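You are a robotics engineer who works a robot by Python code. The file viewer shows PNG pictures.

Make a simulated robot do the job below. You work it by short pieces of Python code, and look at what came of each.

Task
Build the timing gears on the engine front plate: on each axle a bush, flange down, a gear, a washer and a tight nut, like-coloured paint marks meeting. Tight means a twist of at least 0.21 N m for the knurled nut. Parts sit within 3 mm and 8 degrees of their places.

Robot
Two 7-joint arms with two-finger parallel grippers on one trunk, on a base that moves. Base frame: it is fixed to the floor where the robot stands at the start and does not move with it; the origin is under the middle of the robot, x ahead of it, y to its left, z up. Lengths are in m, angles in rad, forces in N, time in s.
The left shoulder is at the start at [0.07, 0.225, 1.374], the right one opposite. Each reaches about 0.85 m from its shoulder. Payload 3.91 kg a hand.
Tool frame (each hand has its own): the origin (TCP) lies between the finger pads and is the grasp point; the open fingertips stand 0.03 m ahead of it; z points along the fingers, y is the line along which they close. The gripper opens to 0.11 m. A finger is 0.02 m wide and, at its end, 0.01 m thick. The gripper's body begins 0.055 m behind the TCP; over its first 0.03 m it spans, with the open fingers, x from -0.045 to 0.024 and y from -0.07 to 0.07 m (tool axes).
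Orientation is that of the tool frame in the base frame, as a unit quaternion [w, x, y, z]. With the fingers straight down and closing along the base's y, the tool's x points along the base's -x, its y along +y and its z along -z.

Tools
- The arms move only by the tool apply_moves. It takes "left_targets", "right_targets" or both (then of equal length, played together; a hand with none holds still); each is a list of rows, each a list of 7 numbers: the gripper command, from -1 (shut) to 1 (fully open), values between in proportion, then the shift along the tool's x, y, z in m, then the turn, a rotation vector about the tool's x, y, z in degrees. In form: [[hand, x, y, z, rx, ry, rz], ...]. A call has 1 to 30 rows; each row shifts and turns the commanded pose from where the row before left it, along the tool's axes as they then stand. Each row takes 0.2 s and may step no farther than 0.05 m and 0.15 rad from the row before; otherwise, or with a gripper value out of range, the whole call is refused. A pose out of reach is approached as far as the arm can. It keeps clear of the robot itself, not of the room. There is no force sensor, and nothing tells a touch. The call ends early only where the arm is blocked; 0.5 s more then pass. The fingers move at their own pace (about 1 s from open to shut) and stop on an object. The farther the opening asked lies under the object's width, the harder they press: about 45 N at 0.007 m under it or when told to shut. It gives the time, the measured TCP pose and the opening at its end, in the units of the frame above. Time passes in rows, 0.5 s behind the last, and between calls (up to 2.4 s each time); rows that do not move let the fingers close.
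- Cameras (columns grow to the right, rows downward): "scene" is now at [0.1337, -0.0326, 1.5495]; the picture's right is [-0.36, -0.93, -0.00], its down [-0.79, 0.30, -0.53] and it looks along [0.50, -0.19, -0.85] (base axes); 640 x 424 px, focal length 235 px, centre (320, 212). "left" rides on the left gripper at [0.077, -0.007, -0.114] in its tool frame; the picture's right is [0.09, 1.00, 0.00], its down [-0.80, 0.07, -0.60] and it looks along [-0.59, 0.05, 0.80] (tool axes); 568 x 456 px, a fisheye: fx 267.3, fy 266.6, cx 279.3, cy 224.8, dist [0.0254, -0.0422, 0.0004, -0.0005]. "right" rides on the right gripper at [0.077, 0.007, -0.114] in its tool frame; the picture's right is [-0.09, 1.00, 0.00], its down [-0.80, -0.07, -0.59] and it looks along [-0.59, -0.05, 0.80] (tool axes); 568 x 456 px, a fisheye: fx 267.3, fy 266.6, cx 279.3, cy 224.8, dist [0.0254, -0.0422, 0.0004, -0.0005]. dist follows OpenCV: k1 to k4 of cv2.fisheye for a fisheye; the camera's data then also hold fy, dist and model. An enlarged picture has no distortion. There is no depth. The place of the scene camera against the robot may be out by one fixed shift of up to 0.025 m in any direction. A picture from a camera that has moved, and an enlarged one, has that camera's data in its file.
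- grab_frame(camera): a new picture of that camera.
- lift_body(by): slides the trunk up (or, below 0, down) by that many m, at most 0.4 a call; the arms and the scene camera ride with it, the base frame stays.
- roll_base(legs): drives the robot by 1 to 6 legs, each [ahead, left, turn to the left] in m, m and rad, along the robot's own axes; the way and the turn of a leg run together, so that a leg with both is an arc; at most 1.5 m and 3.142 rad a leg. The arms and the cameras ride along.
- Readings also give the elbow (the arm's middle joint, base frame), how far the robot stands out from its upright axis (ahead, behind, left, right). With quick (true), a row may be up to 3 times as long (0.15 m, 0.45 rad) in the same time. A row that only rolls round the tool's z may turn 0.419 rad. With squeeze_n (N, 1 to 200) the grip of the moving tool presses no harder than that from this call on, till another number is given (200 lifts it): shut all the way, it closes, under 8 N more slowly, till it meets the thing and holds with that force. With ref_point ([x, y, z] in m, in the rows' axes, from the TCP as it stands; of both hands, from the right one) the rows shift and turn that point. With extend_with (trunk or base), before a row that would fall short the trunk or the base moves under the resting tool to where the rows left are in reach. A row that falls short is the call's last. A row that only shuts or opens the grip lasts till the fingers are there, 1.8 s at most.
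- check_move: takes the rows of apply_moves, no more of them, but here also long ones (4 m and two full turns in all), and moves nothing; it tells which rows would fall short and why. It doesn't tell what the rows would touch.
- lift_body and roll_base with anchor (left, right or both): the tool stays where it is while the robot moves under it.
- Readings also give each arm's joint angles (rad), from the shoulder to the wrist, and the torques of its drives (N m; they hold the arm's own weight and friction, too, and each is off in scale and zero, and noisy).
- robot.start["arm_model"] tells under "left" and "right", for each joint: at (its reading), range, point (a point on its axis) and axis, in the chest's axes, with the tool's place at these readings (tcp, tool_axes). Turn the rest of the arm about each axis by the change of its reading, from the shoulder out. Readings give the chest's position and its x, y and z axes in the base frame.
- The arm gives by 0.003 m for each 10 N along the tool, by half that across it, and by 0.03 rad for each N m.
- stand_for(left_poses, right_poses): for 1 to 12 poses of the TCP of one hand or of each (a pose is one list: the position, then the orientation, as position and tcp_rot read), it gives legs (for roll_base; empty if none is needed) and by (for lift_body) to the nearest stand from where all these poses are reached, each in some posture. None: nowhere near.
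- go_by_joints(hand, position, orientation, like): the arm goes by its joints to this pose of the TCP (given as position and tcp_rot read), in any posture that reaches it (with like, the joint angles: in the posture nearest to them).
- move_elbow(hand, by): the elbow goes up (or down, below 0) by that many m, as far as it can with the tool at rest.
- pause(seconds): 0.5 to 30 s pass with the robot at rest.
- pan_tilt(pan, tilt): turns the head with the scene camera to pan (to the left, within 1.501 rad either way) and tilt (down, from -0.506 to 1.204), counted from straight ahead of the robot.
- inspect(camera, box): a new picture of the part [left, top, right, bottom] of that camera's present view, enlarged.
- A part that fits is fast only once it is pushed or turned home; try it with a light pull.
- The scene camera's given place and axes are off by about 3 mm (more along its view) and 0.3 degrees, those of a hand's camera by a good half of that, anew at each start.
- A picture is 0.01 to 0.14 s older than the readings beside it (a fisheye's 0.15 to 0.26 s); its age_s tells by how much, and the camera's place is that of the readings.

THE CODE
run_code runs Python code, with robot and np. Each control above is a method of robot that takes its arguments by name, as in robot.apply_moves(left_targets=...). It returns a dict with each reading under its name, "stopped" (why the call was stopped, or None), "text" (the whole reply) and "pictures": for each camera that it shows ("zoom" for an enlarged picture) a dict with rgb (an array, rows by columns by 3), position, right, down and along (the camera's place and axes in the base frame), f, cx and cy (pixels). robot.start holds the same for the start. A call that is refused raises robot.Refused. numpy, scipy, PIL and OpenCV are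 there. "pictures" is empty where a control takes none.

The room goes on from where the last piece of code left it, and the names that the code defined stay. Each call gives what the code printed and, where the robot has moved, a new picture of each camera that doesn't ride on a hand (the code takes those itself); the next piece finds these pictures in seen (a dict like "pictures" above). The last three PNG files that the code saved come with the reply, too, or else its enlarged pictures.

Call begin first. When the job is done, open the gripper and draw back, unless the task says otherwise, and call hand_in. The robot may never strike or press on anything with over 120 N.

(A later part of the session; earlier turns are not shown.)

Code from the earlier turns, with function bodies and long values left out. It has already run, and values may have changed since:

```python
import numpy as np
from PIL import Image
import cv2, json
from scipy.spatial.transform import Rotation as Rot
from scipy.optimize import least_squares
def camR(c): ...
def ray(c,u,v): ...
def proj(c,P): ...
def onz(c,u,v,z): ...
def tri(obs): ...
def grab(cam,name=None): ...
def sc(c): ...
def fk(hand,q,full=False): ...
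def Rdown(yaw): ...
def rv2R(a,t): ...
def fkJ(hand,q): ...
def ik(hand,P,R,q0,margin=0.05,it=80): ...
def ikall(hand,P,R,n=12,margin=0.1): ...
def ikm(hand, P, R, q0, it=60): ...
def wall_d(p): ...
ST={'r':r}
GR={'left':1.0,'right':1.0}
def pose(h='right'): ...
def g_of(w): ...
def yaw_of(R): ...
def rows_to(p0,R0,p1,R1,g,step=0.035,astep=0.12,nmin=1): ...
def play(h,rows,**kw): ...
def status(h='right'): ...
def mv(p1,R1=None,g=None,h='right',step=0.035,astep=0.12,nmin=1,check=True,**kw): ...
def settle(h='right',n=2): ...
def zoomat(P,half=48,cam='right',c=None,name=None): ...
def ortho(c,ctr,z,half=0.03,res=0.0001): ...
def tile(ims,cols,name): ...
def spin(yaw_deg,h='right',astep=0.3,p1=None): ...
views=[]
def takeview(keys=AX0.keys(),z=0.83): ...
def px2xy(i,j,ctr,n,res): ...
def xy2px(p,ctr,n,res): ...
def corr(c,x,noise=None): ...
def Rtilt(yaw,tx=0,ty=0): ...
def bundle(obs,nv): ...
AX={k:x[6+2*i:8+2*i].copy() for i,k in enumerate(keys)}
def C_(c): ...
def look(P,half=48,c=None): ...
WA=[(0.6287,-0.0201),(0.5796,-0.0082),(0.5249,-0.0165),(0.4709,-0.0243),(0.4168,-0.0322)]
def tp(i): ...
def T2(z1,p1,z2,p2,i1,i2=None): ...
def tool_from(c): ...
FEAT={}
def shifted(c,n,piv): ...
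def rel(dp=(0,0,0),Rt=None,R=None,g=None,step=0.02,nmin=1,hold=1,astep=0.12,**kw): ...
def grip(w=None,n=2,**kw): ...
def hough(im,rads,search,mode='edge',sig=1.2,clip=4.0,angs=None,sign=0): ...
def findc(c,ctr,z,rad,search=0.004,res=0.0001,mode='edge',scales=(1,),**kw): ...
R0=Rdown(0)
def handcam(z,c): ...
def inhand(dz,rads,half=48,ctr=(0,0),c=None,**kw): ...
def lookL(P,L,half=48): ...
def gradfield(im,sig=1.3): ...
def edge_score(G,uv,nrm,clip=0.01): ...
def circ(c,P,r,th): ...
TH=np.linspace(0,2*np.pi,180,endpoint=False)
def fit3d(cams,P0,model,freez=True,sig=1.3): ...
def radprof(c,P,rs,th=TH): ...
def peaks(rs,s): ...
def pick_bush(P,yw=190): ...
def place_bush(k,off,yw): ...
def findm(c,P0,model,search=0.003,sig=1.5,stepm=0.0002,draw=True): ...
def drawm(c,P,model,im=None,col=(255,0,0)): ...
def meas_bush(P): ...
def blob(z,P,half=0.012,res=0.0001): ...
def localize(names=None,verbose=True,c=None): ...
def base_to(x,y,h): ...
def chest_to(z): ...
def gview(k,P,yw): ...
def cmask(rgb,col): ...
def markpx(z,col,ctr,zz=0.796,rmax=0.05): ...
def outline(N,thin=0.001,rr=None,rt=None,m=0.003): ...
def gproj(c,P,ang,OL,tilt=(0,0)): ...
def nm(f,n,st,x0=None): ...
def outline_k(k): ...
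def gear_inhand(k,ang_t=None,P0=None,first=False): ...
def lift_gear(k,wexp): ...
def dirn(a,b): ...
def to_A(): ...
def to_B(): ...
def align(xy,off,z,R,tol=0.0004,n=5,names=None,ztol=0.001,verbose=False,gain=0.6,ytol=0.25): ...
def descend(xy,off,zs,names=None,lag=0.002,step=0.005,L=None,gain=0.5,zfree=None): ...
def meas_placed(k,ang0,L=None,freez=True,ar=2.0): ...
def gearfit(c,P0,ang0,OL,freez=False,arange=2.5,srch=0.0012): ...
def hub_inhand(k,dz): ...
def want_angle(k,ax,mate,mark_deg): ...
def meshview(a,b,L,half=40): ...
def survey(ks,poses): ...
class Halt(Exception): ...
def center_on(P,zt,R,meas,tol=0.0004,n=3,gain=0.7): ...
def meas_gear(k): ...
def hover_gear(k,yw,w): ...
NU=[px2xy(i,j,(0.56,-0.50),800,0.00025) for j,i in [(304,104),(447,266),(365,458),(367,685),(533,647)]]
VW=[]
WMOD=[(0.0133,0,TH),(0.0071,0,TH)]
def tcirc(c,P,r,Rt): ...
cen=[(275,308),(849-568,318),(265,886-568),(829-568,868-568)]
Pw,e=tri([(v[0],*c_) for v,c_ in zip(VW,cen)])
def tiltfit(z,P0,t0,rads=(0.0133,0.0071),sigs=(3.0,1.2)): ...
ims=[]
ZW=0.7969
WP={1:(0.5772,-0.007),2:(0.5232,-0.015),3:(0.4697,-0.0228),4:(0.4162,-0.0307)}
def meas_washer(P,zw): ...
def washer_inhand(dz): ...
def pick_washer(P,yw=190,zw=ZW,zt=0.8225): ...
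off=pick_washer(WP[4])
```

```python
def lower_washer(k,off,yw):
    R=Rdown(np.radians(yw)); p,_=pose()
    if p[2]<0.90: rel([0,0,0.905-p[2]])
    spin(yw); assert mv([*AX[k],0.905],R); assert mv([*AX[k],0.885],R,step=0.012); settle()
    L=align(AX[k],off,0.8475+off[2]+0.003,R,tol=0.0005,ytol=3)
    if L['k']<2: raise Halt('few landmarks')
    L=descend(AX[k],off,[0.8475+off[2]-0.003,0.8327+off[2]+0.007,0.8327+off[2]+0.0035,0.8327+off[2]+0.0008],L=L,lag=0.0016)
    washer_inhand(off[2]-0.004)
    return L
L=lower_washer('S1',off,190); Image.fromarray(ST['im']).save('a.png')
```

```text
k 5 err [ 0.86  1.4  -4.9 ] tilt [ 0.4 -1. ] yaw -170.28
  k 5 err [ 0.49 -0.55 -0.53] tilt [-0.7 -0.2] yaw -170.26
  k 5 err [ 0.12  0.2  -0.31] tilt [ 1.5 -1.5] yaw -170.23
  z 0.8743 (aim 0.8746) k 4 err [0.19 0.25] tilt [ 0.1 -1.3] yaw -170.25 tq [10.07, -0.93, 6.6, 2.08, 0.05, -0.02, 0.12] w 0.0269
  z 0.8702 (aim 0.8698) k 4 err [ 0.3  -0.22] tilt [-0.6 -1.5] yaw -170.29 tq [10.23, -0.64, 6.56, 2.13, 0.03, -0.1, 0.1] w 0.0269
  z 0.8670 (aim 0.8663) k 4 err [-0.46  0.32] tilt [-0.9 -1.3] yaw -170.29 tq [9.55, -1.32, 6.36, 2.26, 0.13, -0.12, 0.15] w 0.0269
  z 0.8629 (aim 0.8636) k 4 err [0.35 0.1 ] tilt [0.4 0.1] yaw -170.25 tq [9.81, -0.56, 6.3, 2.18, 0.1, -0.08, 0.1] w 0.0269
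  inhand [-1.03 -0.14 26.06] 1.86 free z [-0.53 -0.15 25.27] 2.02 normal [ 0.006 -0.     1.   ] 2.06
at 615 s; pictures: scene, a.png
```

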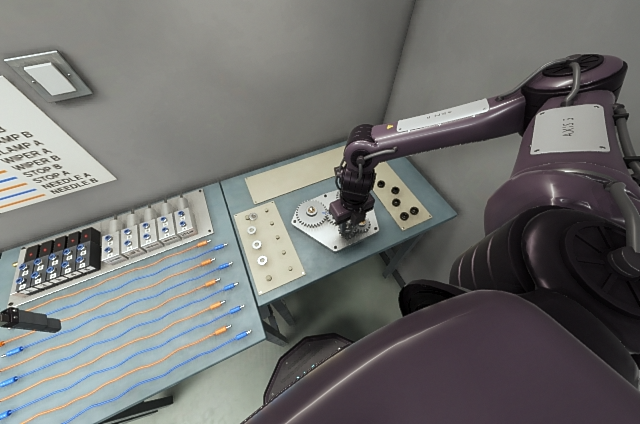

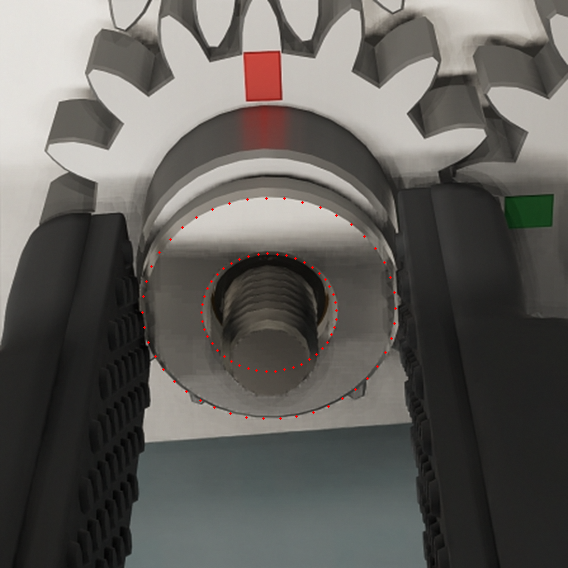

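```python
def release_washer(k):
    grip(0.037,2); rel([0,0,0.04],step=0.012,hold=2)
    L=localize(verbose=False); z=lookL([*AX[k],0.837],L)
    Q,s_,im=findm(z,[*AX[k],0.8367],WMOD,search=0.002); P,n_,s3,im=tiltfit(z,Q,(0,0),sigs=(1.2,))
    print('  placed',k,((Q[:2]-AX[k])*1000).round(2),round(s_,2),'free',P.round(4),n_.round(3)); return im
ims=[release_washer('S1')]
for i,k,yw in [(3,'S2',200),(2,'C',160),(1,'LR',50)]:
    off=pick_washer(WP[i])
    if np.linalg.norm(off[:2])>0.003: raise Halt('off')
    L=lower_washer(k,off,yw); ims.append(ST['im'])
    if L is None: print('halt'); break
    ims.append(release_washer(k))
tile(ims,4,'a.png')
```

```text
placed S1 [-0.4   0.04] 2.44 free [ 0.484  -0.288   0.8366] [-0.011  0.     1.   ]
  washer [ 0.4681 -0.0237  0.7969] 2.4
  off [ -0.08   1.8  -18.42]
  washer [ 0.4693 -0.022   0.7969] 2.52
  off [ 0.99  0.16 -7.94]
  washer [ 0.4683 -0.0217  0.7969] 2.3
  off [-0.56  0.05  0.48]
right p [ 0.4716 -0.0201  0.8213] yaw -169.8 tilt [-0.0018 -0.0022] w 0.0441 q [ 1.46  0.38 -2.02  1.6  -1.08 -0.12 -0.17] el [ 0.476 -0.277  1.224] tq [15.81, -1.3, 6.85, 1.3, 0.03, -0.08, 0.11] chest [ 0.037 -0.096  1.265]
  width 0.0271
  inhand [-0.45 -0.12 24.76] 2.33 free z [-0.59 -0.15 25.01] 2.4 normal [0.003 0.003 1.   ] 2.43
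  k 4 err [ 1.01  0.68 -6.31] tilt [-1.3  4.4] yaw -159.92
  k 4 err [1.06 0.02 0.13] tilt [-2.5  4.1] yaw -159.98
  k 5 err [-0.11 -0.12  0.12] tilt [-0.9  3.9] yaw -160.01
  z 0.8733 (aim 0.8734) k 4 err [-0.73 -0.03] tilt [-0.7  4.4] yaw -159.96 tq [8.8, -1.08, 6.85, 1.84, 0.02, 0.02, 0.1] w 0.0271
  z 0.8691 (aim 0.8686) k 4 err [0.47 0.11] tilt [-0.7  4.5] yaw -159.89 tq [8.48, -0.79, 6.7, 1.84, 0.09, -0.05, 0.13] w 0.0271
  z 0.8639 (aim 0.8651) k 4 err [-0.12  0.03] tilt [0.8 4.4] yaw -159.92 tq [9.15, -0.77, 6.71, 2.02, -0.01, -0.02, 0.09] w 0.0271
  z 0.8637 (aim 0.8624) k 4 err [0.09 0.3 ] tilt [-2.1  2.6] yaw -159.96 tq [8.52, -0.66, 6.62, 1.99, 0.05, -0.03, 0.13] w 0.0271
  inhand [-0.54 -0.17 24.89] 1.92 free z [-1.12 -0.12 26.4 ] 2.18 normal [-0.018  0.013  1.   ] 2.11
  placed S2 [ 0.13 -0.19] 2.53 free [ 0.4918 -0.3386  0.8361] [-0.008  0.008  1.   ]
  washer [ 0.5228 -0.0147  0.7969] 2.49
  off [  0.67   0.9  -19.93]
  washer [ 0.5225 -0.0153  0.7969] 1.75
  off [ 0.24 -0.94 -8.1 ]
  washer [ 0.5229 -0.0153  0.7969] 1.84
  off [ 0.05  0.41 -0.45]
right p [ 0.5227 -0.0146  0.8218] yaw -169.7 tilt [-0.0078 -0.0027] w 0.0443 q [ 1.43  0.35 -1.98  1.39 -1.1  -0.05 -0.34] el [ 0.47  -0.268  1.22 ] tq [17.83, -0.35, 6.86, 1.12, 0.11, -0.11, 0.15] chest [ 0.037 -0.096  1.267]
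  width 0.027
  inhand [ 0.23 -0.15 25.47] 2.08 free z [ 0.51 -0.13 24.98] 2.18 normal [-0.009 -0.002  1.   ] 2.23
  k 6 err [ 0.17 -0.27 -4.86] tilt [2.6 0.7] yaw 159.88
  k 7 err [ 0.68  0.5  -0.53] tilt [2.2 1.1] yaw 159.88
  k 7 err [-0.35 -0.1   0.29] tilt [3.1 1.4] yaw 159.88
  z 0.8743 (aim 0.8737) k 7 err [-0.39 -0.65] tilt [1.3 2.3] yaw 159.90 tq [11.9, -1.08, 6.99, 1.08, 0.02, -0.04, 0.14] w 0.027
  z 0.8686 (aim 0.8689) k 7 err [0.56 0.43] tilt [2.6 1.6] yaw 159.90 tq [12.4, -0.51, 6.95, 1.46, 0.08, -0.04, 0.11] w 0.027
  z 0.8655 (aim 0.8654) k 7 err [-0.29 -0.47] tilt [1.6 1.1] yaw 159.93 tq [12.12, -0.23, 6.9, 1.44, 0.06, -0.12, 0.16] w 0.027
  z 0.8634 (aim 0.8627) k 7 err [-0.44 -0.46] tilt [2.3 1.6] yaw 159.92 tq [11.61, -0.15, 6.81, 1.13, 0.08, -0.14, 0.12] w 0.027
  inhand [ 0.54 -0.13 25.23] 1.88 free z [ 0.21 -0.16 25.78] 2.05 normal [0.012 0.004 1.   ] 2.13
  placed C [0.5  0.06] 2.4 free [ 0.5437 -0.2791  0.8356] [ 0.001 -0.001  1.   ]
  washer [ 0.5768 -0.0075  0.7969] 2.42
  off [  0.59   0.62 -19.47]
  washer [ 0.5779 -0.0067  0.7969] 2.12
  off [ 0.32  0.81 -7.04]
  washer [ 0.5767 -0.0062  0.7969] 2.14
  off [-0.43  0.45  0.76]
  washer [ 0.5772 -0.0066  0.7969] 2.12
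  off [ 0.08 -0.23  0.48]
right p [ 0.5788 -0.0063  0.8223] yaw -170.0 tilt [-0.0042  0.0016] w 0.0442 q [ 1.45  0.26 -2.03  1.15 -1.07  0.09 -0.45] el [ 0.469 -0.241  1.223] tq [19.15, -0.7, 6.1, -0.38, 0.05, -0.04, 0.13] chest [ 0.037 -0.096  1.265]
  width 0.027
  inhand [ 0.25 -0.16 25.26] 2.35 free z [ 0.25 -0.14 25.27] 2.43 normal [-0.005  0.008  1.   ] 2.48
  k 6 err [ 0.91 -0.75 -4.93] tilt [-0.3  3.8] yaw 50.04
  k 6 err [-0.01 -0.02 -0.82] tilt [-1.9  3.8] yaw 50.10
  z 0.8727 (aim 0.8738) k 7 err [ 0.03 -0.42] tilt [-1.9  3.6] yaw 50.04 tq [12.68, 0.03, 7.2, 0.72, 0.04, -0.07, 0.11] w 0.027
  z 0.8690 (aim 0.8690) k 7 err [0.05 0.53] tilt [-0.3  5.3] yaw 50.12 tq [12.02, -0.95, 7.33, 0.11, -0.07, 0.08, 0.17] w 0.027
  z 0.8660 (aim 0.8655) k 7 err [-0.2  -0.18] tilt [-2.5  3.9] yaw 50.10 tq [12.57, 0.21, 7.1, 0.68, 0.07, -0.07, 0.12] w 0.027
  z 0.8624 (aim 0.8628) k 7 err [-0.04  0.1 ] tilt [-2.2  4.4] yaw 50.10 tq [12.57, -0.87, 7.15, 0.41, -0.05, -0.01, 0.14] w 0.027
  inhand [ 0.31 -0.17 25.27] 1.8 free z [-0.43 -0.24 26.59] 2.01 normal [ 0.011 -0.006  1.   ] 2.07
  placed LR [0.16 0.29] 2.65 free [ 0.596  -0.3445  0.8359] [0.    0.007 1.   ]
at 690 s; pictures: scene
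```

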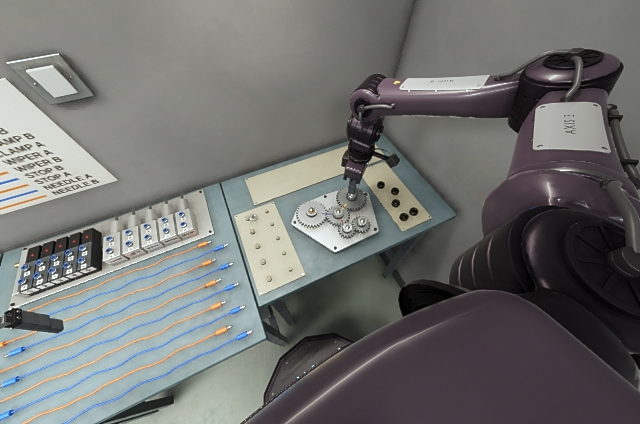

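```python
R=Rdown(np.radians(82)); GR['right']=g_of(0.044)
spin(82); assert mv([*Pw[:2],0.90],R); assert mv([*Pw[:2],0.845],R,step=0.02); settle()
def meas_tilted(c):
    z=look(Pw,c=c); best=max((tiltfit(z,Pw+[dx,dy,0],(0.33,-0.045)) for dx,dy in [(0,0),(0.001,0),(-0.001,0),(0,0.001),(0,-0.001)]),key=lambda t:t[2])
    P,n_,s_,im=best; ST['im']=im; Q=onz(z,*proj(z,P)[0],Pw[2]); print('  tilted',Q,n_.round(3),round(s_,2))
    if s_<1.6: raise Halt('lost')
    return Q-0.002*np.array([-0.046,-0.32,0])
center_on(Pw,0.826,R,meas_tilted,n=1)
center_on(Pw,0.8170,R,meas_tilted,tol=0.0006,n=4); status()
Image.fromarray(ST['im']).save('a.png')
```

```text
tilted [ 0.6296 -0.0185  0.7917] [-0.041 -0.33   0.943] 3.1
  off [  1.31   3.03 -18.86]
  tilted [ 0.6293 -0.0168  0.7917] [ 0.062 -0.421  0.905] 3.02
  off [-0.4   0.03 -8.45]
  tilted [ 0.63   -0.0186  0.7917] [-0.044 -0.326  0.944] 3.17
  off [-0.52 -0.9   0.36]
  tilted [ 0.6293 -0.0169  0.7917] [-0.041 -0.326  0.944] 3.15
  off [-0.   -0.33  0.06]
right p [ 0.6297 -0.0178  0.8165] yaw 82.0 tilt [0. 0.] w 0.0442 q [ 1.36  0.21 -1.91  0.84 -1.14  0.09  1.18] el [ 0.461 -0.227  1.199] tq [20.46, -0.46, 5.43, -0.08, -0.01, -0.11, 0.18] chest [ 0.037 -0.097  1.268]
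at 698 s; pictures: scene, a.png
```

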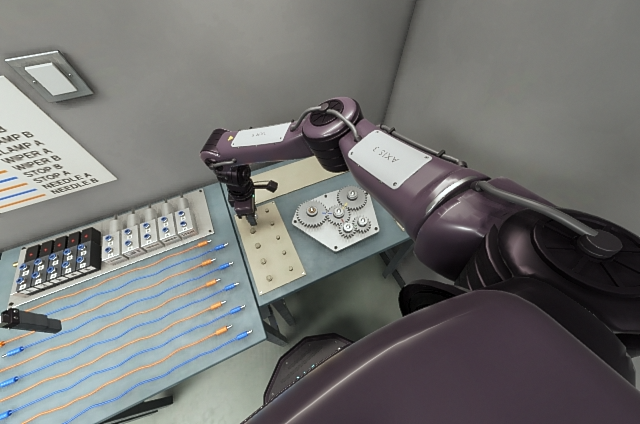

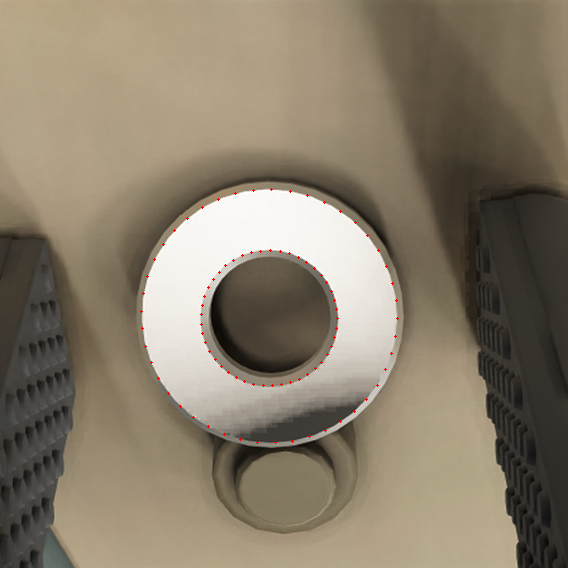

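```python
w=grip(None,3,squeeze_n=20); print(w)
rel([0,0,0.012],step=0.004,hold=0); rel([0,0,0.07],step=0.025,hold=2)
c=grab('right'); p,R=tool_from(c); z=look(p+R@[0,0,0.025],48,c=c); hz=handcam(z,c)
res=[tiltfit(hz,np.array([dx,0,-0.0252]),(0,t)) for dx in (-0.001,0,0.001) for t in (-0.25,-0.33,-0.4)]
for P,n_,s_,im in sorted(res,key=lambda t:-t[2])[:5]: print((R0.T@P*1000).round(2),(R0.T@n_).round(3),round(s_,2))
P,n_,s_,im=max(res,key=lambda t:t[2]); Image.fromarray(im).save('a.png'); Pt=R0.T@P; nt=R0.T@n_
```

```text
0.0267
[ 2.2  -0.16 24.38] [ 0.319 -0.011 -0.948] 3.37
[ 2.2  -0.16 24.39] [ 0.319 -0.011 -0.948] 3.37
[ 2.21 -0.16 24.38] [ 0.319 -0.011 -0.948] 3.37
[ 2.21 -0.16 24.38] [ 0.319 -0.011 -0.948] 3.37
[ 2.21 -0.16 24.38] [ 0.319 -0.011 -0.948] 3.37
at 703 s; pictures: scene, a.png
```

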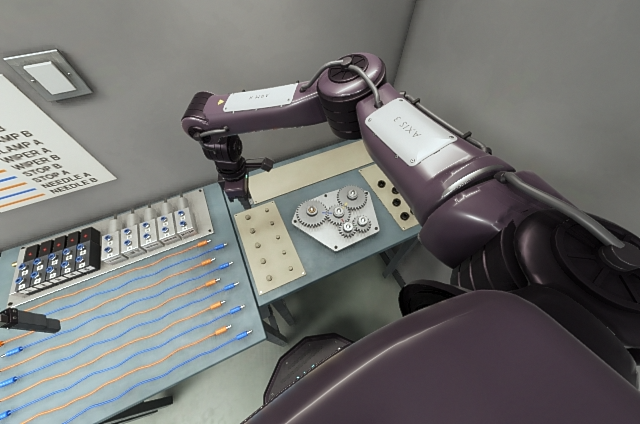

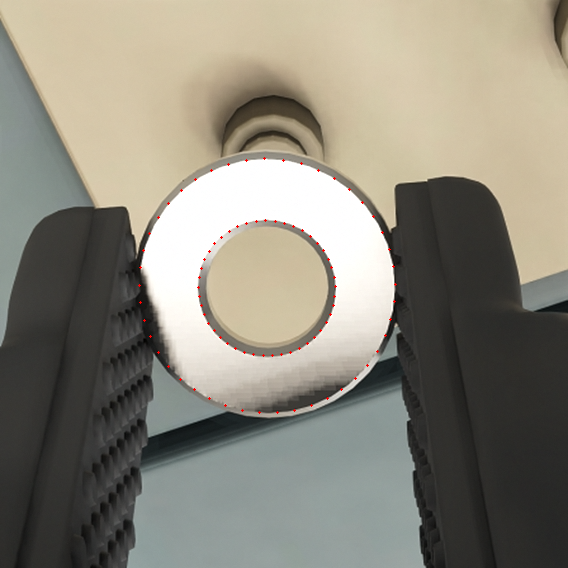

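```python
ax_=np.cross(nt,[0,0,-1]); Qr=Rot.from_rotvec(ax_/np.linalg.norm(ax_)*np.arccos(-nt[2])).as_matrix()
R=Rdown(np.radians(82))@Qr; print(R@nt)
off=np.array([0.0020,-0.00016,0.0247])-0.004*nt; ow=R@off; print(off,ow)
assert mv([*AX['LL'],0.91]); assert mv([*(AX['LL']-ow[:2]),0.905],R); assert mv([*(AX['LL']-ow[:2]),0.885],R,step=0.012); settle(); status()
L=align(AX['LL'],off,0.8475-ow[2]+0.003,R,tol=0.0005,ytol=3); assert L['k']>=2
z=lookL([*AX['LL'],0.852],L); ims=[z['rgb']]
L=descend(AX['LL'],off,[0.8475-ow[2]-0.003,0.8327-ow[2]+0.008,0.8327-ow[2]+0.0045],L=L,lag=0.0016)
z=lookL([*AX['LL'],0.842],ST['L']); ims.append(z['rgb']); tile(ims,2,'w.png')
```

```text
[0. 0. 1.]
[ 0.0007 -0.0001  0.0285] [-0.0009 -0.0097 -0.0268]
right p [ 0.5767 -0.1911  0.8859] yaw 82.0 tilt [-0.0317 -0.3182] w 0.0267 q [ 1.71  0.55 -2.22  1.51 -1.32  0.09  1.42] el [ 0.475 -0.329  1.286] tq [17.51, -0.8, 5.85, -0.91, -0.68, -0.05, 0.11] chest [ 0.036 -0.098  1.262]
  k 5 err [-0.21 -0.8  -6.79] tilt [ -34.4 -319.3] yaw 81.92
  k 5 err [ 0.24  0.15 -0.64] tilt [ -33.4 -319.8] yaw 81.91
  z 0.8713 (aim 0.8713) k 5 err [-0.76 -0.5 ] tilt [ -33.8 -318. ] yaw 81.91 tq [17.9, -0.5, 5.75, -0.51, -0.66, -0.09, 0.13] w 0.0267
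  z 0.8679 (aim 0.8675) k 5 err [0.29 0.44] tilt [ -32.2 -317.9] yaw 81.85 tq [17.55, -0.91, 5.75, -0.4, -0.65, -0.09, 0.14] w 0.0267
  z 0.8640 (aim 0.8640) k 5 err [0.66 0.12] tilt [ -33.5 -317.8] yaw 81.87 tq [16.72, -1.37, 5.41, -0.99, -0.62, -0.02, 0.09] w 0.0267
at 711 s; pictures: scene, w.png
```

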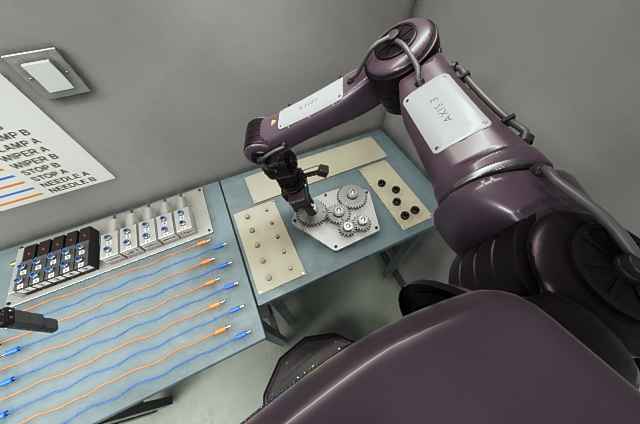

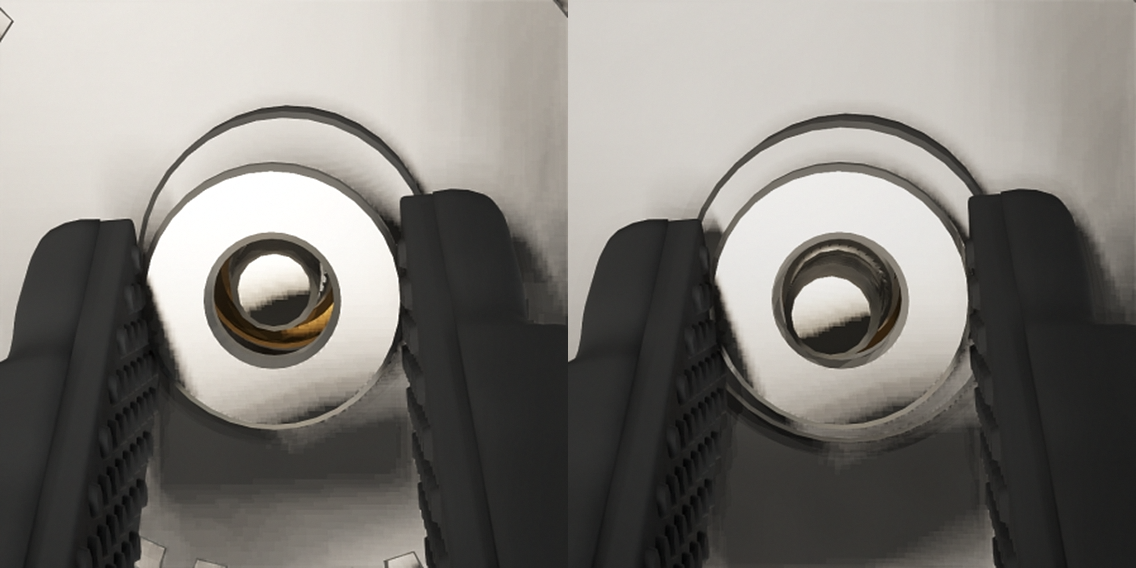

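```python
rel([0.0005,0.0001,0],hold=2); grip(0.037,2); rel([0,0,0.045],step=0.012,hold=1)
mv([0.56,-0.26,0.915],Rdown(np.radians(82)))
def ring_survey(model,z0,poses,keys=None,thr=2.0,search=0.0015,half=48):
    acc={k:[] for k in (keys or AX)}; ims=[]
    for xy,yw_ in poses:
        spin(yw_); assert mv([*xy,0.92],Rdown(np.radians(yw_))); settle(); L=localize(verbose=False)
        for k in acc:
            z=lookL([*AX[k],z0],L,half); Q,s_,im=findm(z,[*AX[k],z0],model,search=search); ims.append(im[114:454,114:454])
            if s_>thr and L['k']>=3: acc[k].append((z,*proj(z,Q)[0]))
    out={}
    for k in acc:
        if len(acc[k])>1:
            P,e=tri(acc[k]); out[k]=P; print(k,'off',((P[:2]-AX[k])*1000).round(2),'z %.4f'%P[2],(e*1000).round(2))
    return out,ims
SP=[((0.58,-0.26),30),((0.55,-0.24),110),((0.50,-0.28),190),((0.54,-0.33),280)]
GR['right']=g_of(0.03)
WOUT,ims=ring_survey(WMOD,0.8365,SP); tile(ims,5,'w.png')
```

```text
S2 off [ 0.07 -0.12] z 0.8365 [0.05 0.02 0.03]
S1 off [-0.41  0.02] z 0.8365 [0.03 0.1  0.1 ]
C off [0.38 0.09] z 0.8365 [0.03 0.   0.01 0.03]
LR off [0.18 0.28] z 0.8365 [0.05 0.11 0.14 0.06]
LL off [-0.12 -0.06] z 0.8364 [0.1  0.15 0.11]
at 729 s; pictures: scene, w.png
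```

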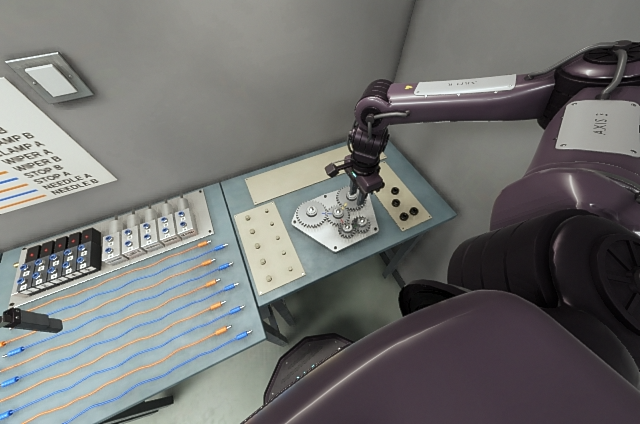

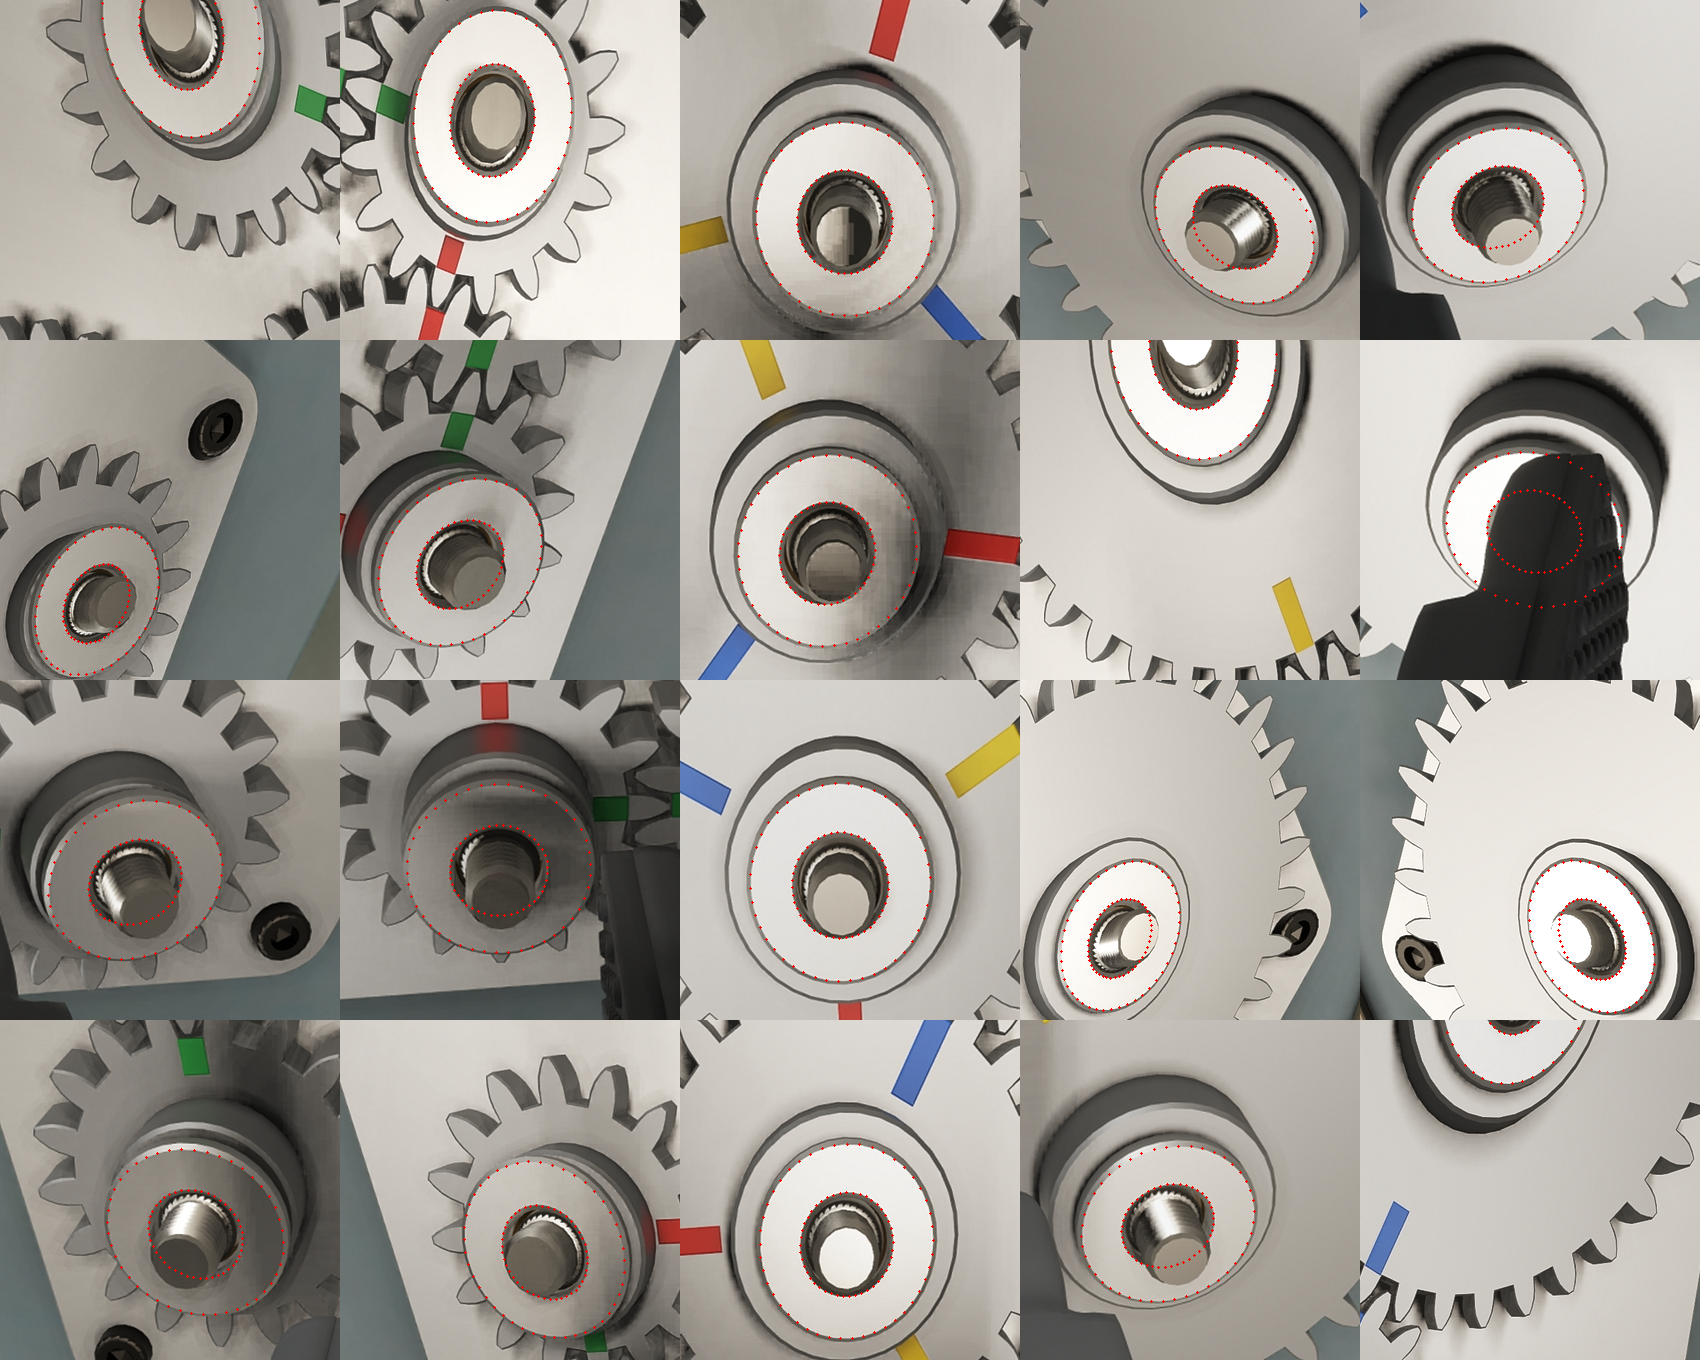

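```python
VN=[]
for P,yw in [((0.55,-0.43,0.90),300),((0.55,-0.42,0.90),190),((0.56,-0.42,0.90),120),((0.60,-0.42,0.90),30)]:
    spin(yw); assert mv(P,Rdown(np.radians(yw))); settle(); L=localize()
    VN.append((L,[lookL([*n_,0.795],L) for n_ in NU]))
status()
def boost(im,g=0.55): return (255*(im/255.)**g).astype(np.uint8)
tile([boost(ortho(v[1][i],NU[i],0.797,0.02,0.000125)) for v in VN for i in range(5)],5,'n.png')
```

```text
CHECK: right hand would fall short: row 3 (row 3: joint 3, 7 at its end (1 is at the shoulder); short by 0.029 m and 0.0 rad; another posture of the arm reaches the last pose; with extend_with the robot looks for a place from which the rows are in reach)
Traceback (most recent call last):
  File "code82", line 4, in <module>
    spin(yw); assert mv(P,Rdown(np.radians(yw))); settle(); L=localize()
                     ~~^^^^^^^^^^^^^^^^^^^^^^^^^
AssertionError
at 730 s; pictures: scene
```

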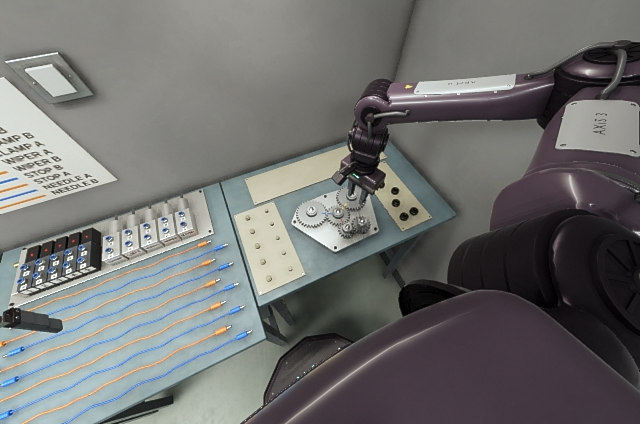

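```python
VN=[]
for P,yw in [((0.55,-0.43,0.90),260),((0.55,-0.42,0.90),190),((0.56,-0.42,0.90),120),((0.60,-0.42,0.90),30)]:
    spin(yw); assert mv(P,Rdown(np.radians(yw))); settle(); L=localize()
    VN.append((L,[lookL([*n_,0.795],L) for n_ in NU]))
status()
def boost(im,g=0.55): return (255*(im/255.)**g).astype(np.uint8)
tile([boost(ortho(v[1][i],NU[i],0.797,0.02,0.000125)) for v in VN for i in range(5)],5,'n.png')
```

```text
loc [('S2t', 0.7), ('S1t', 0.5), ('LRt', 0.2), ('k0', 0.2), ('k2', 0.6)] d [-0.14 -0.12 -0.07 -0.09  0.26 -0.13]
  loc [('S2t', 0.3), ('S1t', 0.6), ('Ct', 0.4), ('LRt', 0.3), ('LLt', 0.3), ('k1', 1.3), ('k2', 0.6), ('k3', 0.5)] d [-0.62 -0.41  0.02  0.33  0.21  0.2 ]
  loc [('LRt', 0.3), ('k2', 1.0), ('k3', 0.8)] d [ 0.2  -0.01  0.51 -0.8   0.11  0.79]
  loc [('S2t', 0.4), ('S1t', 0.9), ('Ct', 0.8), ('LRt', 0.8), ('k0', 1.0), ('k1', 1.1), ('k2', 0.9), ('k3', 1.3)] d [ 1.    0.33  1.16 -1.56  1.43  1.32]
right p [ 0.6006 -0.4203  0.8991] yaw 30.5 tilt [0.0033 0.003 ] w 0.0304 q [ 1.46  1.37 -1.81  1.51 -1.22  0.    1.53] el [ 0.35  -0.532  1.262] tq [10.88, 1.46, 7.27, 0.65, 0.03, -0.1, 0.14] chest [ 0.036 -0.098  1.275]
at 741 s; pictures: scene, n.png
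```

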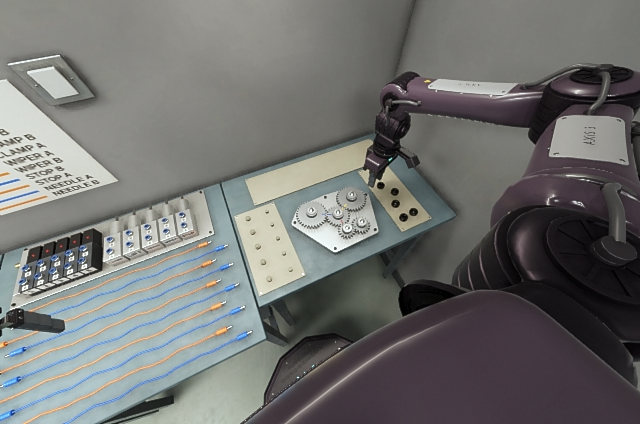

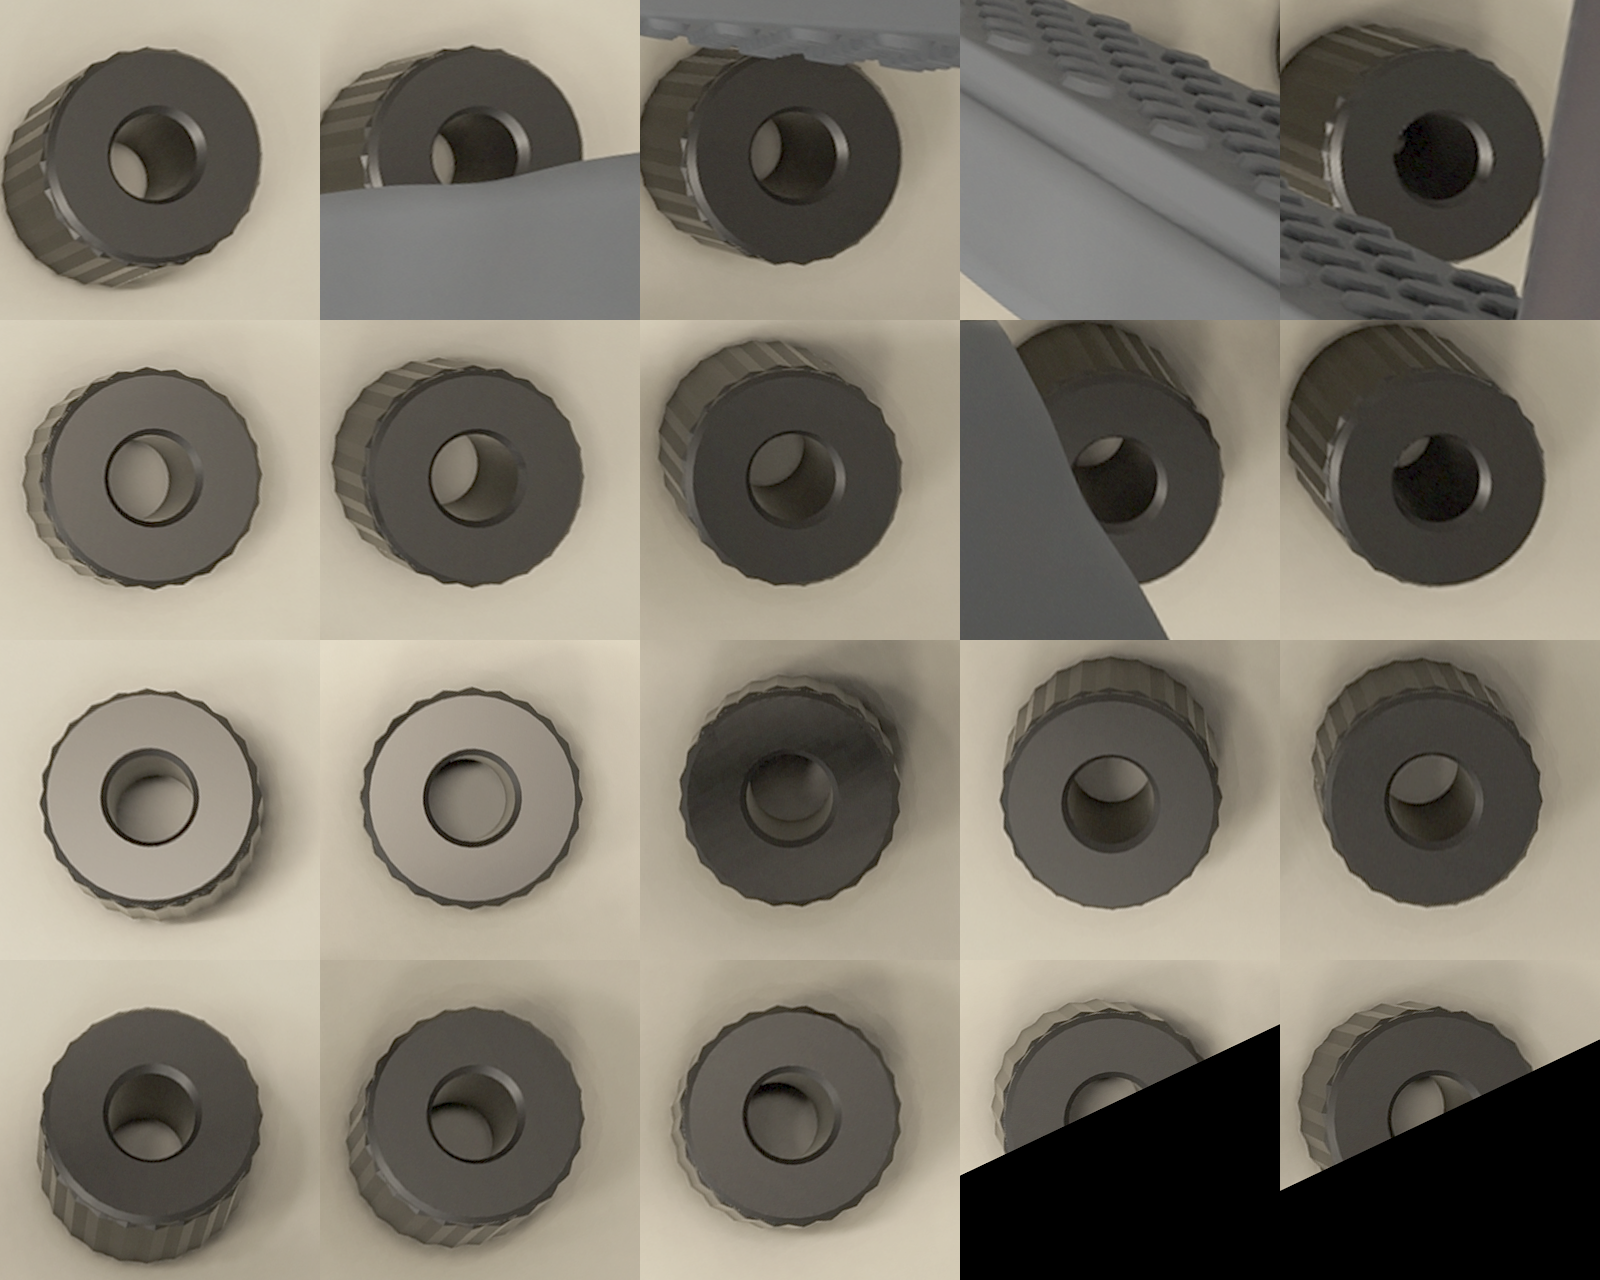

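```python
NMOD=[(0.0129,0,TH),(0.0062,0,TH)]
NP=[]
for i,vs in [(0,(0,1,2,3)),(1,(1,2,3)),(2,(0,1,2,3)),(3,(2,)),(4,(1,2))]:
    o=[];ss=[]
    for j in vs:
        z=VN[j][1][i]; Q,s_,im=findm(z,[*(NU[i]+[0.0003,0.0008]),0.798],NMOD,search=0.0015); o.append((z,*proj(z,Q)[0])); ss.append(round(s_,1))
    P,e=tri(o) if len(o)>1 else (Q,np.zeros(1)); NP.append(P); print(i,P,(e*1000).round(2),ss)
z=VN[2][1][1]; rs=np.arange(0.004,0.0145,0.00003); Q,s_,im=findm(z,NP[1],NMOD,search=0.001); print(peaks(rs,radprof(z,Q,rs)))
z=VN[0][1][0]; Q,s_,im=findm(z,NP[0],NMOD,search=0.001); G=gradfield(z['rgb'],1.0)
th=np.radians(np.linspace(60,170,90)); dzs=np.arange(0.008,0.018,0.0002); sc_=[edge_score(G,*circ(z,Q-[0,0,d],0.0137,th)) for d in dzs]; print('height',dzs[np.argmax(sc_)],max(sc_))
# thread profile along the near side of an axle
z=views[0]['z']['LL']; z=C_(z); d=z['position'][:2]-AX['LL']; d/=np.linalg.norm(d); t=np.array([-d[1],d[0]])
zz=np.arange(0.849,0.830,-0.00004); aa=np.linspace(-1.2,1.2,300)
P=np.array([[*(AX['LL']+0.005*(d*np.cos(a)+t*np.sin(a))),h] for h in zz for a in aa]); uv=proj(z,P).astype(np.float32)
im=cv2.remap(z['rgb'],uv[:,0].reshape(len(zz),-1),uv[:,1].reshape(len(zz),-1),cv2.INTER_CUBIC); Image.fromarray(boost(im)).save('t.png')
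```

```text
0 [ 0.634  -0.475   0.7988] [0.08 0.06 0.24 0.12] [np.float64(2.7), np.float64(2.8), np.float64(3.8), np.float64(2.5)]
1 [ 0.5936 -0.5109  0.799 ] [0.21 0.17 0.09] [np.float64(2.4), np.float64(3.8), np.float64(2.5)]
2 [ 0.5459 -0.4901  0.7988] [0.15 0.18 0.16 0.17] [np.float64(2.3), np.float64(2.3), np.float64(2.0), np.float64(2.5)]
3 [ 0.4885 -0.4908  0.798 ] [0.] [np.float64(2.7)]
4 [ 0.4987 -0.5324  0.7991] [0.24 0.24] [np.float64(2.3), np.float64(2.3)]
[(5.38, 3.5), (6.1, 4.3), (12.73, 4.1), (13.6, 3.6)]
height 0.012200000000000011 3.8926888485196756
at 741 s; pictures: t.png
```

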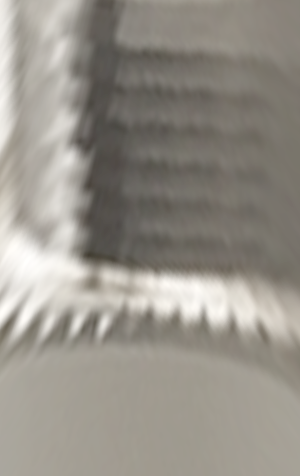

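```python
ZN=0.7989; NH=0.014; NMOD=[(0.01273,0,TH),(0.0061,0,TH)]
NP[3]=np.r_[NP[3][:2]+[0.0003,0],ZN]
for k in AX: FEAT[k+'w']=dict(P=WOUT[k],mode='model',model=WMOD,thr=2.2,sd=0.00012,r=0.014)
def localize(names=None,verbose=True,c=None):
    if c is None: c=grab('right')
    p,R=tool_from(c); cc=C_(c); ob=[]; vis=[]; zs={}
    for nme in (names or FEAT):
        F=FEAT[nme]; u,v=proj(cc,F['P'])[0]
        if not(15<u<553 and 10<v<250) or np.hypot(u-279,v-225)>262: continue
        if nme[0]!='k' and np.linalg.norm(F['P'][:2]-p[:2])<0.02 and p[2]<0.90 and ST.get('holding'): continue
        key=nme if nme[0]=='k' else nme[:-1]
        if key not in zs: zs[key]=look(F['P'],c=c)
        z=zs[key]
        if F['mode']=='blob':
            Q,im=blob(z,F['P'])
            if Q is None or np.linalg.norm(Q-F['P'])>0.004: continue
        elif F['mode']=='model':
            Q,s_,im=findm(z,F['P'],F['model'],search=0.0026,stepm=0.00025,draw=False)
            if s_<F['thr']: continue
        else:
            Q,s_,rr,im=findc(z,F['P'],F['P'][2],F['r'],search=0.0028,res=F['res'],mode=F['mode'],clip=F['clip'],sign=F.get('sign',0))
            if s_<F['thr']: continue
        ob.append((nme,z,proj(z,Q)[0],F))
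    def f(n):
        o=[(onz(shifted(z,n,p),*uv,F['P'][2])-F['P'])[:2]/F['sd'] for _,z,uv,F in ob]
        return np.r_[np.arcsinh(np.ravel(o)/1.5)*1.5,n[:3]/0.0008,n[3:]/0.0007]
    s=least_squares(f,np.zeros(6),x_scale=1e-3); n=s.x
    if verbose: print('  loc',[(o[0],round(float(e),1)) for o,e in zip(ob,np.linalg.norm(s.fun[:2*len(ob)].reshape(-1,2),axis=1))],'d',(n*1000).round(2))
    return dict(p=p+n[3:],R=Rot.from_rotvec(n[:3]).as_matrix()@R,n=n,piv=p,c=c,k=len(ob),vis=vis)
def meas_nut(P):
    def m(c):
        z=look([*P[:2],ZN-0.003],c=c); Q,s_,im=findm(z,[*P[:2],ZN],NMOD,search=0.003); ST['im']=boost(im)
        print('  nut',Q,round(s_,2))
        if s_<1.25: raise Halt('nut not where expected')
        return Q
    return m
def nut_inhand(dz):
    c=grab('right'); p,R=tool_from(c); z=look(p+R@[0,0,dz+0.003],48,c=c); hz=handcam(z,c); ST['hz']=hz
    Q,s_,im=findm(hz,[0,0,-dz],NMOD,search=0.003); Pf,s2=fit3d([hz],Q,NMOD); ST['im']=boost(im)
    print('  inhand',(R0.T@Q*1000).round(2),round(s_,2),'free z',(R0.T@Pf*1000).round(2),round(s2,2))
    return R0.T@Q,R0.T@Pf,s_
def pick_nut(P,yw=190,zt=0.8178):
    R=Rdown(np.radians(yw)); p,_=pose(); ST['holding']=False
    if p[2]<0.895: rel([0,0,0.905-p[2]])
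    GR['right']=g_of(0.042); spin(yw); assert mv([*P[:2],0.905],R); assert mv([*P[:2],0.85],R,step=0.02); settle()
    center_on(P,zt+0.008,R,meas_nut(P),n=1)
    center_on(P,zt,R,meas_nut(P),tol=0.0005,n=5); status()
    p=(pose()[0]+tool_from(grab('right'))[0])/2
    w=grip(None,3,squeeze_n=20); print('  width',w)
    if not 0.0245<w<0.029: raise Halt('bad width')
    rel([0,0,0.012],step=0.004,hold=0); rel([0,0,0.075],step=0.025,hold=2); ST['holding']=True
    Q,Pf,s_=nut_inhand(p[2]-ZN)
    return Q*0.7+Pf*0.3+[0,0,NH]
off=pick_nut(NP[0]); print(off); Image.fromarray(ST['im']).save('n.png')
```

```text
nut [ 0.6342 -0.476   0.7989] 2.0
  off [  1.7    0.38 -21.52]
  nut [ 0.6338 -0.476   0.7989] 1.98
  off [-0.27  0.3  -7.52]
  nut [ 0.6337 -0.4758  0.7989] 2.04
  off [-1.05 -0.56 -1.35]
  nut [ 0.6343 -0.4758  0.7989] 1.97
  off [ 0.07  0.25 -0.77]
right p [ 0.6355 -0.475   0.8178] yaw -169.8 tilt [-0.004  -0.0004] w 0.0424 q [ 1.27  1.2  -1.85  1.09 -1.02  0.15 -1.44] el [ 0.385 -0.498  1.229] tq [11.9, 3.6, 5.65, -1.13, 0.05, -0.03, 0.13] chest [ 0.036 -0.099  1.272]
  width 0.0264
  inhand [ 0.16 -0.16 19.29] 1.78 free z [-0.15 -0.21 19.78] 1.85
[ 0.0001 -0.0002  0.0334]
at 753 s; pictures: scene, n.png
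```

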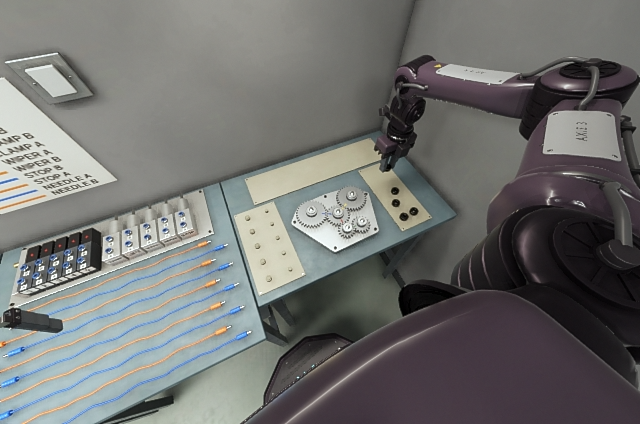

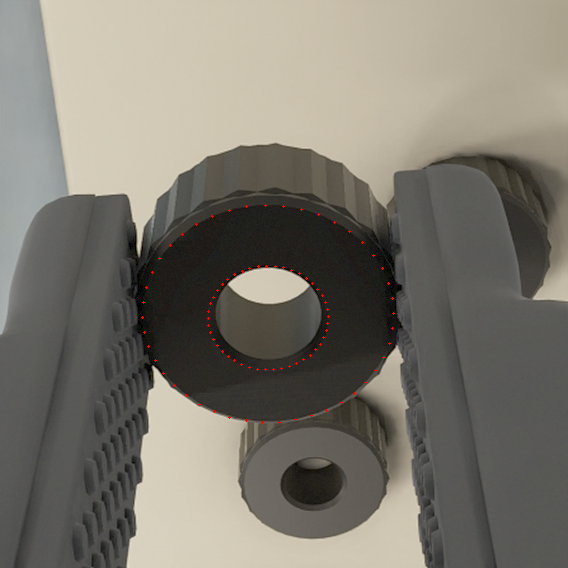

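```python
def spin_q(qt,astep=0.4):
    q7=ST['r']['right_joint angles'][6]; d=qt-q7; n=max(1,int(np.ceil(abs(d)/astep)))
    return play('right',[[GR['right'],0,0,0,0,0,float(np.degrees(d/n))]]*n)
def over_axle(k,off):
    assert mv([*AX[k],0.915]); spin_q(-2.65); R=Rdown(yaw_of(pose()[1]))
    assert mv([*AX[k],0.890],R,step=0.012); settle()
    L=align(AX[k],off,0.8475+off[2]+0.002,R,tol=0.00035,ytol=3,n=6); status(); return L
L=over_axle('C',off); localize()
L=descend(AX['C'],off,[0.8805,0.879,0.8775,0.876],L=L,lag=0.0012,gain=0.4)
nut_inhand(off[2]-NH); Image.fromarray(ST['im']).save('n.png')
```

```text
k 7 err [ 1.38  1.84 -6.44] tilt [3.2 1.2] yaw -62.76
  k 7 err [-1.26 -0.15  0.2 ] tilt [2.3 2.2] yaw -62.72
  k 7 err [-0.13 -0.65  0.24] tilt [2.  3.5] yaw -62.72
  k 7 err [ 0.1  -0.17  0.08] tilt [1.8 3.6] yaw -62.73
right p [ 0.5429 -0.2782  0.8823] yaw -62.8 tilt [0.001  0.0017] w 0.0264 q [ 1.52  1.2  -1.91  1.83 -1.19 -0.12 -2.66] el [ 0.387 -0.497  1.254] tq [12.09, -0.21, 7.26, 1.3, 0.08, 0.01, 0.12] chest [ 0.035 -0.098  1.269]
  loc [('S1t', 1.0), ('LLt', 0.6), ('k0', 1.5), ('k1', 0.4), ('k3', 2.0), ('k4', 0.7), ('LLw', 1.6)] d [ 0.16 -0.69  0.09  0.06  0.08  1.76]
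  z 0.8801 (aim 0.8805) k 7 err [0.23 0.14] tilt [1.8 0.9] yaw -62.82 tq [12.08, 0.35, 7.22, 1.58, 0.02, 0.01, 0.12] w 0.0264
  z 0.8792 (aim 0.8790) k 7 err [0.57 0.51] tilt [3.1 1.2] yaw -62.74 tq [11.8, 0.45, 7.19, 1.38, 0.05, 0.01, 0.13] w 0.0264
  z 0.8774 (aim 0.8775) k 7 err [0.51 0.26] tilt [2.7 1.6] yaw -62.78 tq [12.04, 0.47, 7.16, 1.71, 0.07, 0.03, 0.12] w 0.0264
  z 0.8763 (aim 0.8760) k 7 err [-0.44  0.05] tilt [1.9 1. ] yaw -62.73 tq [12.15, 0.28, 7.29, 1.35, 0.06, -0.04, 0.12] w 0.0264
  inhand [ 0.16 -0.17 19.43] 2.19 free z [ 0.33 -0.15 19.13] 2.29
at 763 s; pictures: scene, n.png
```

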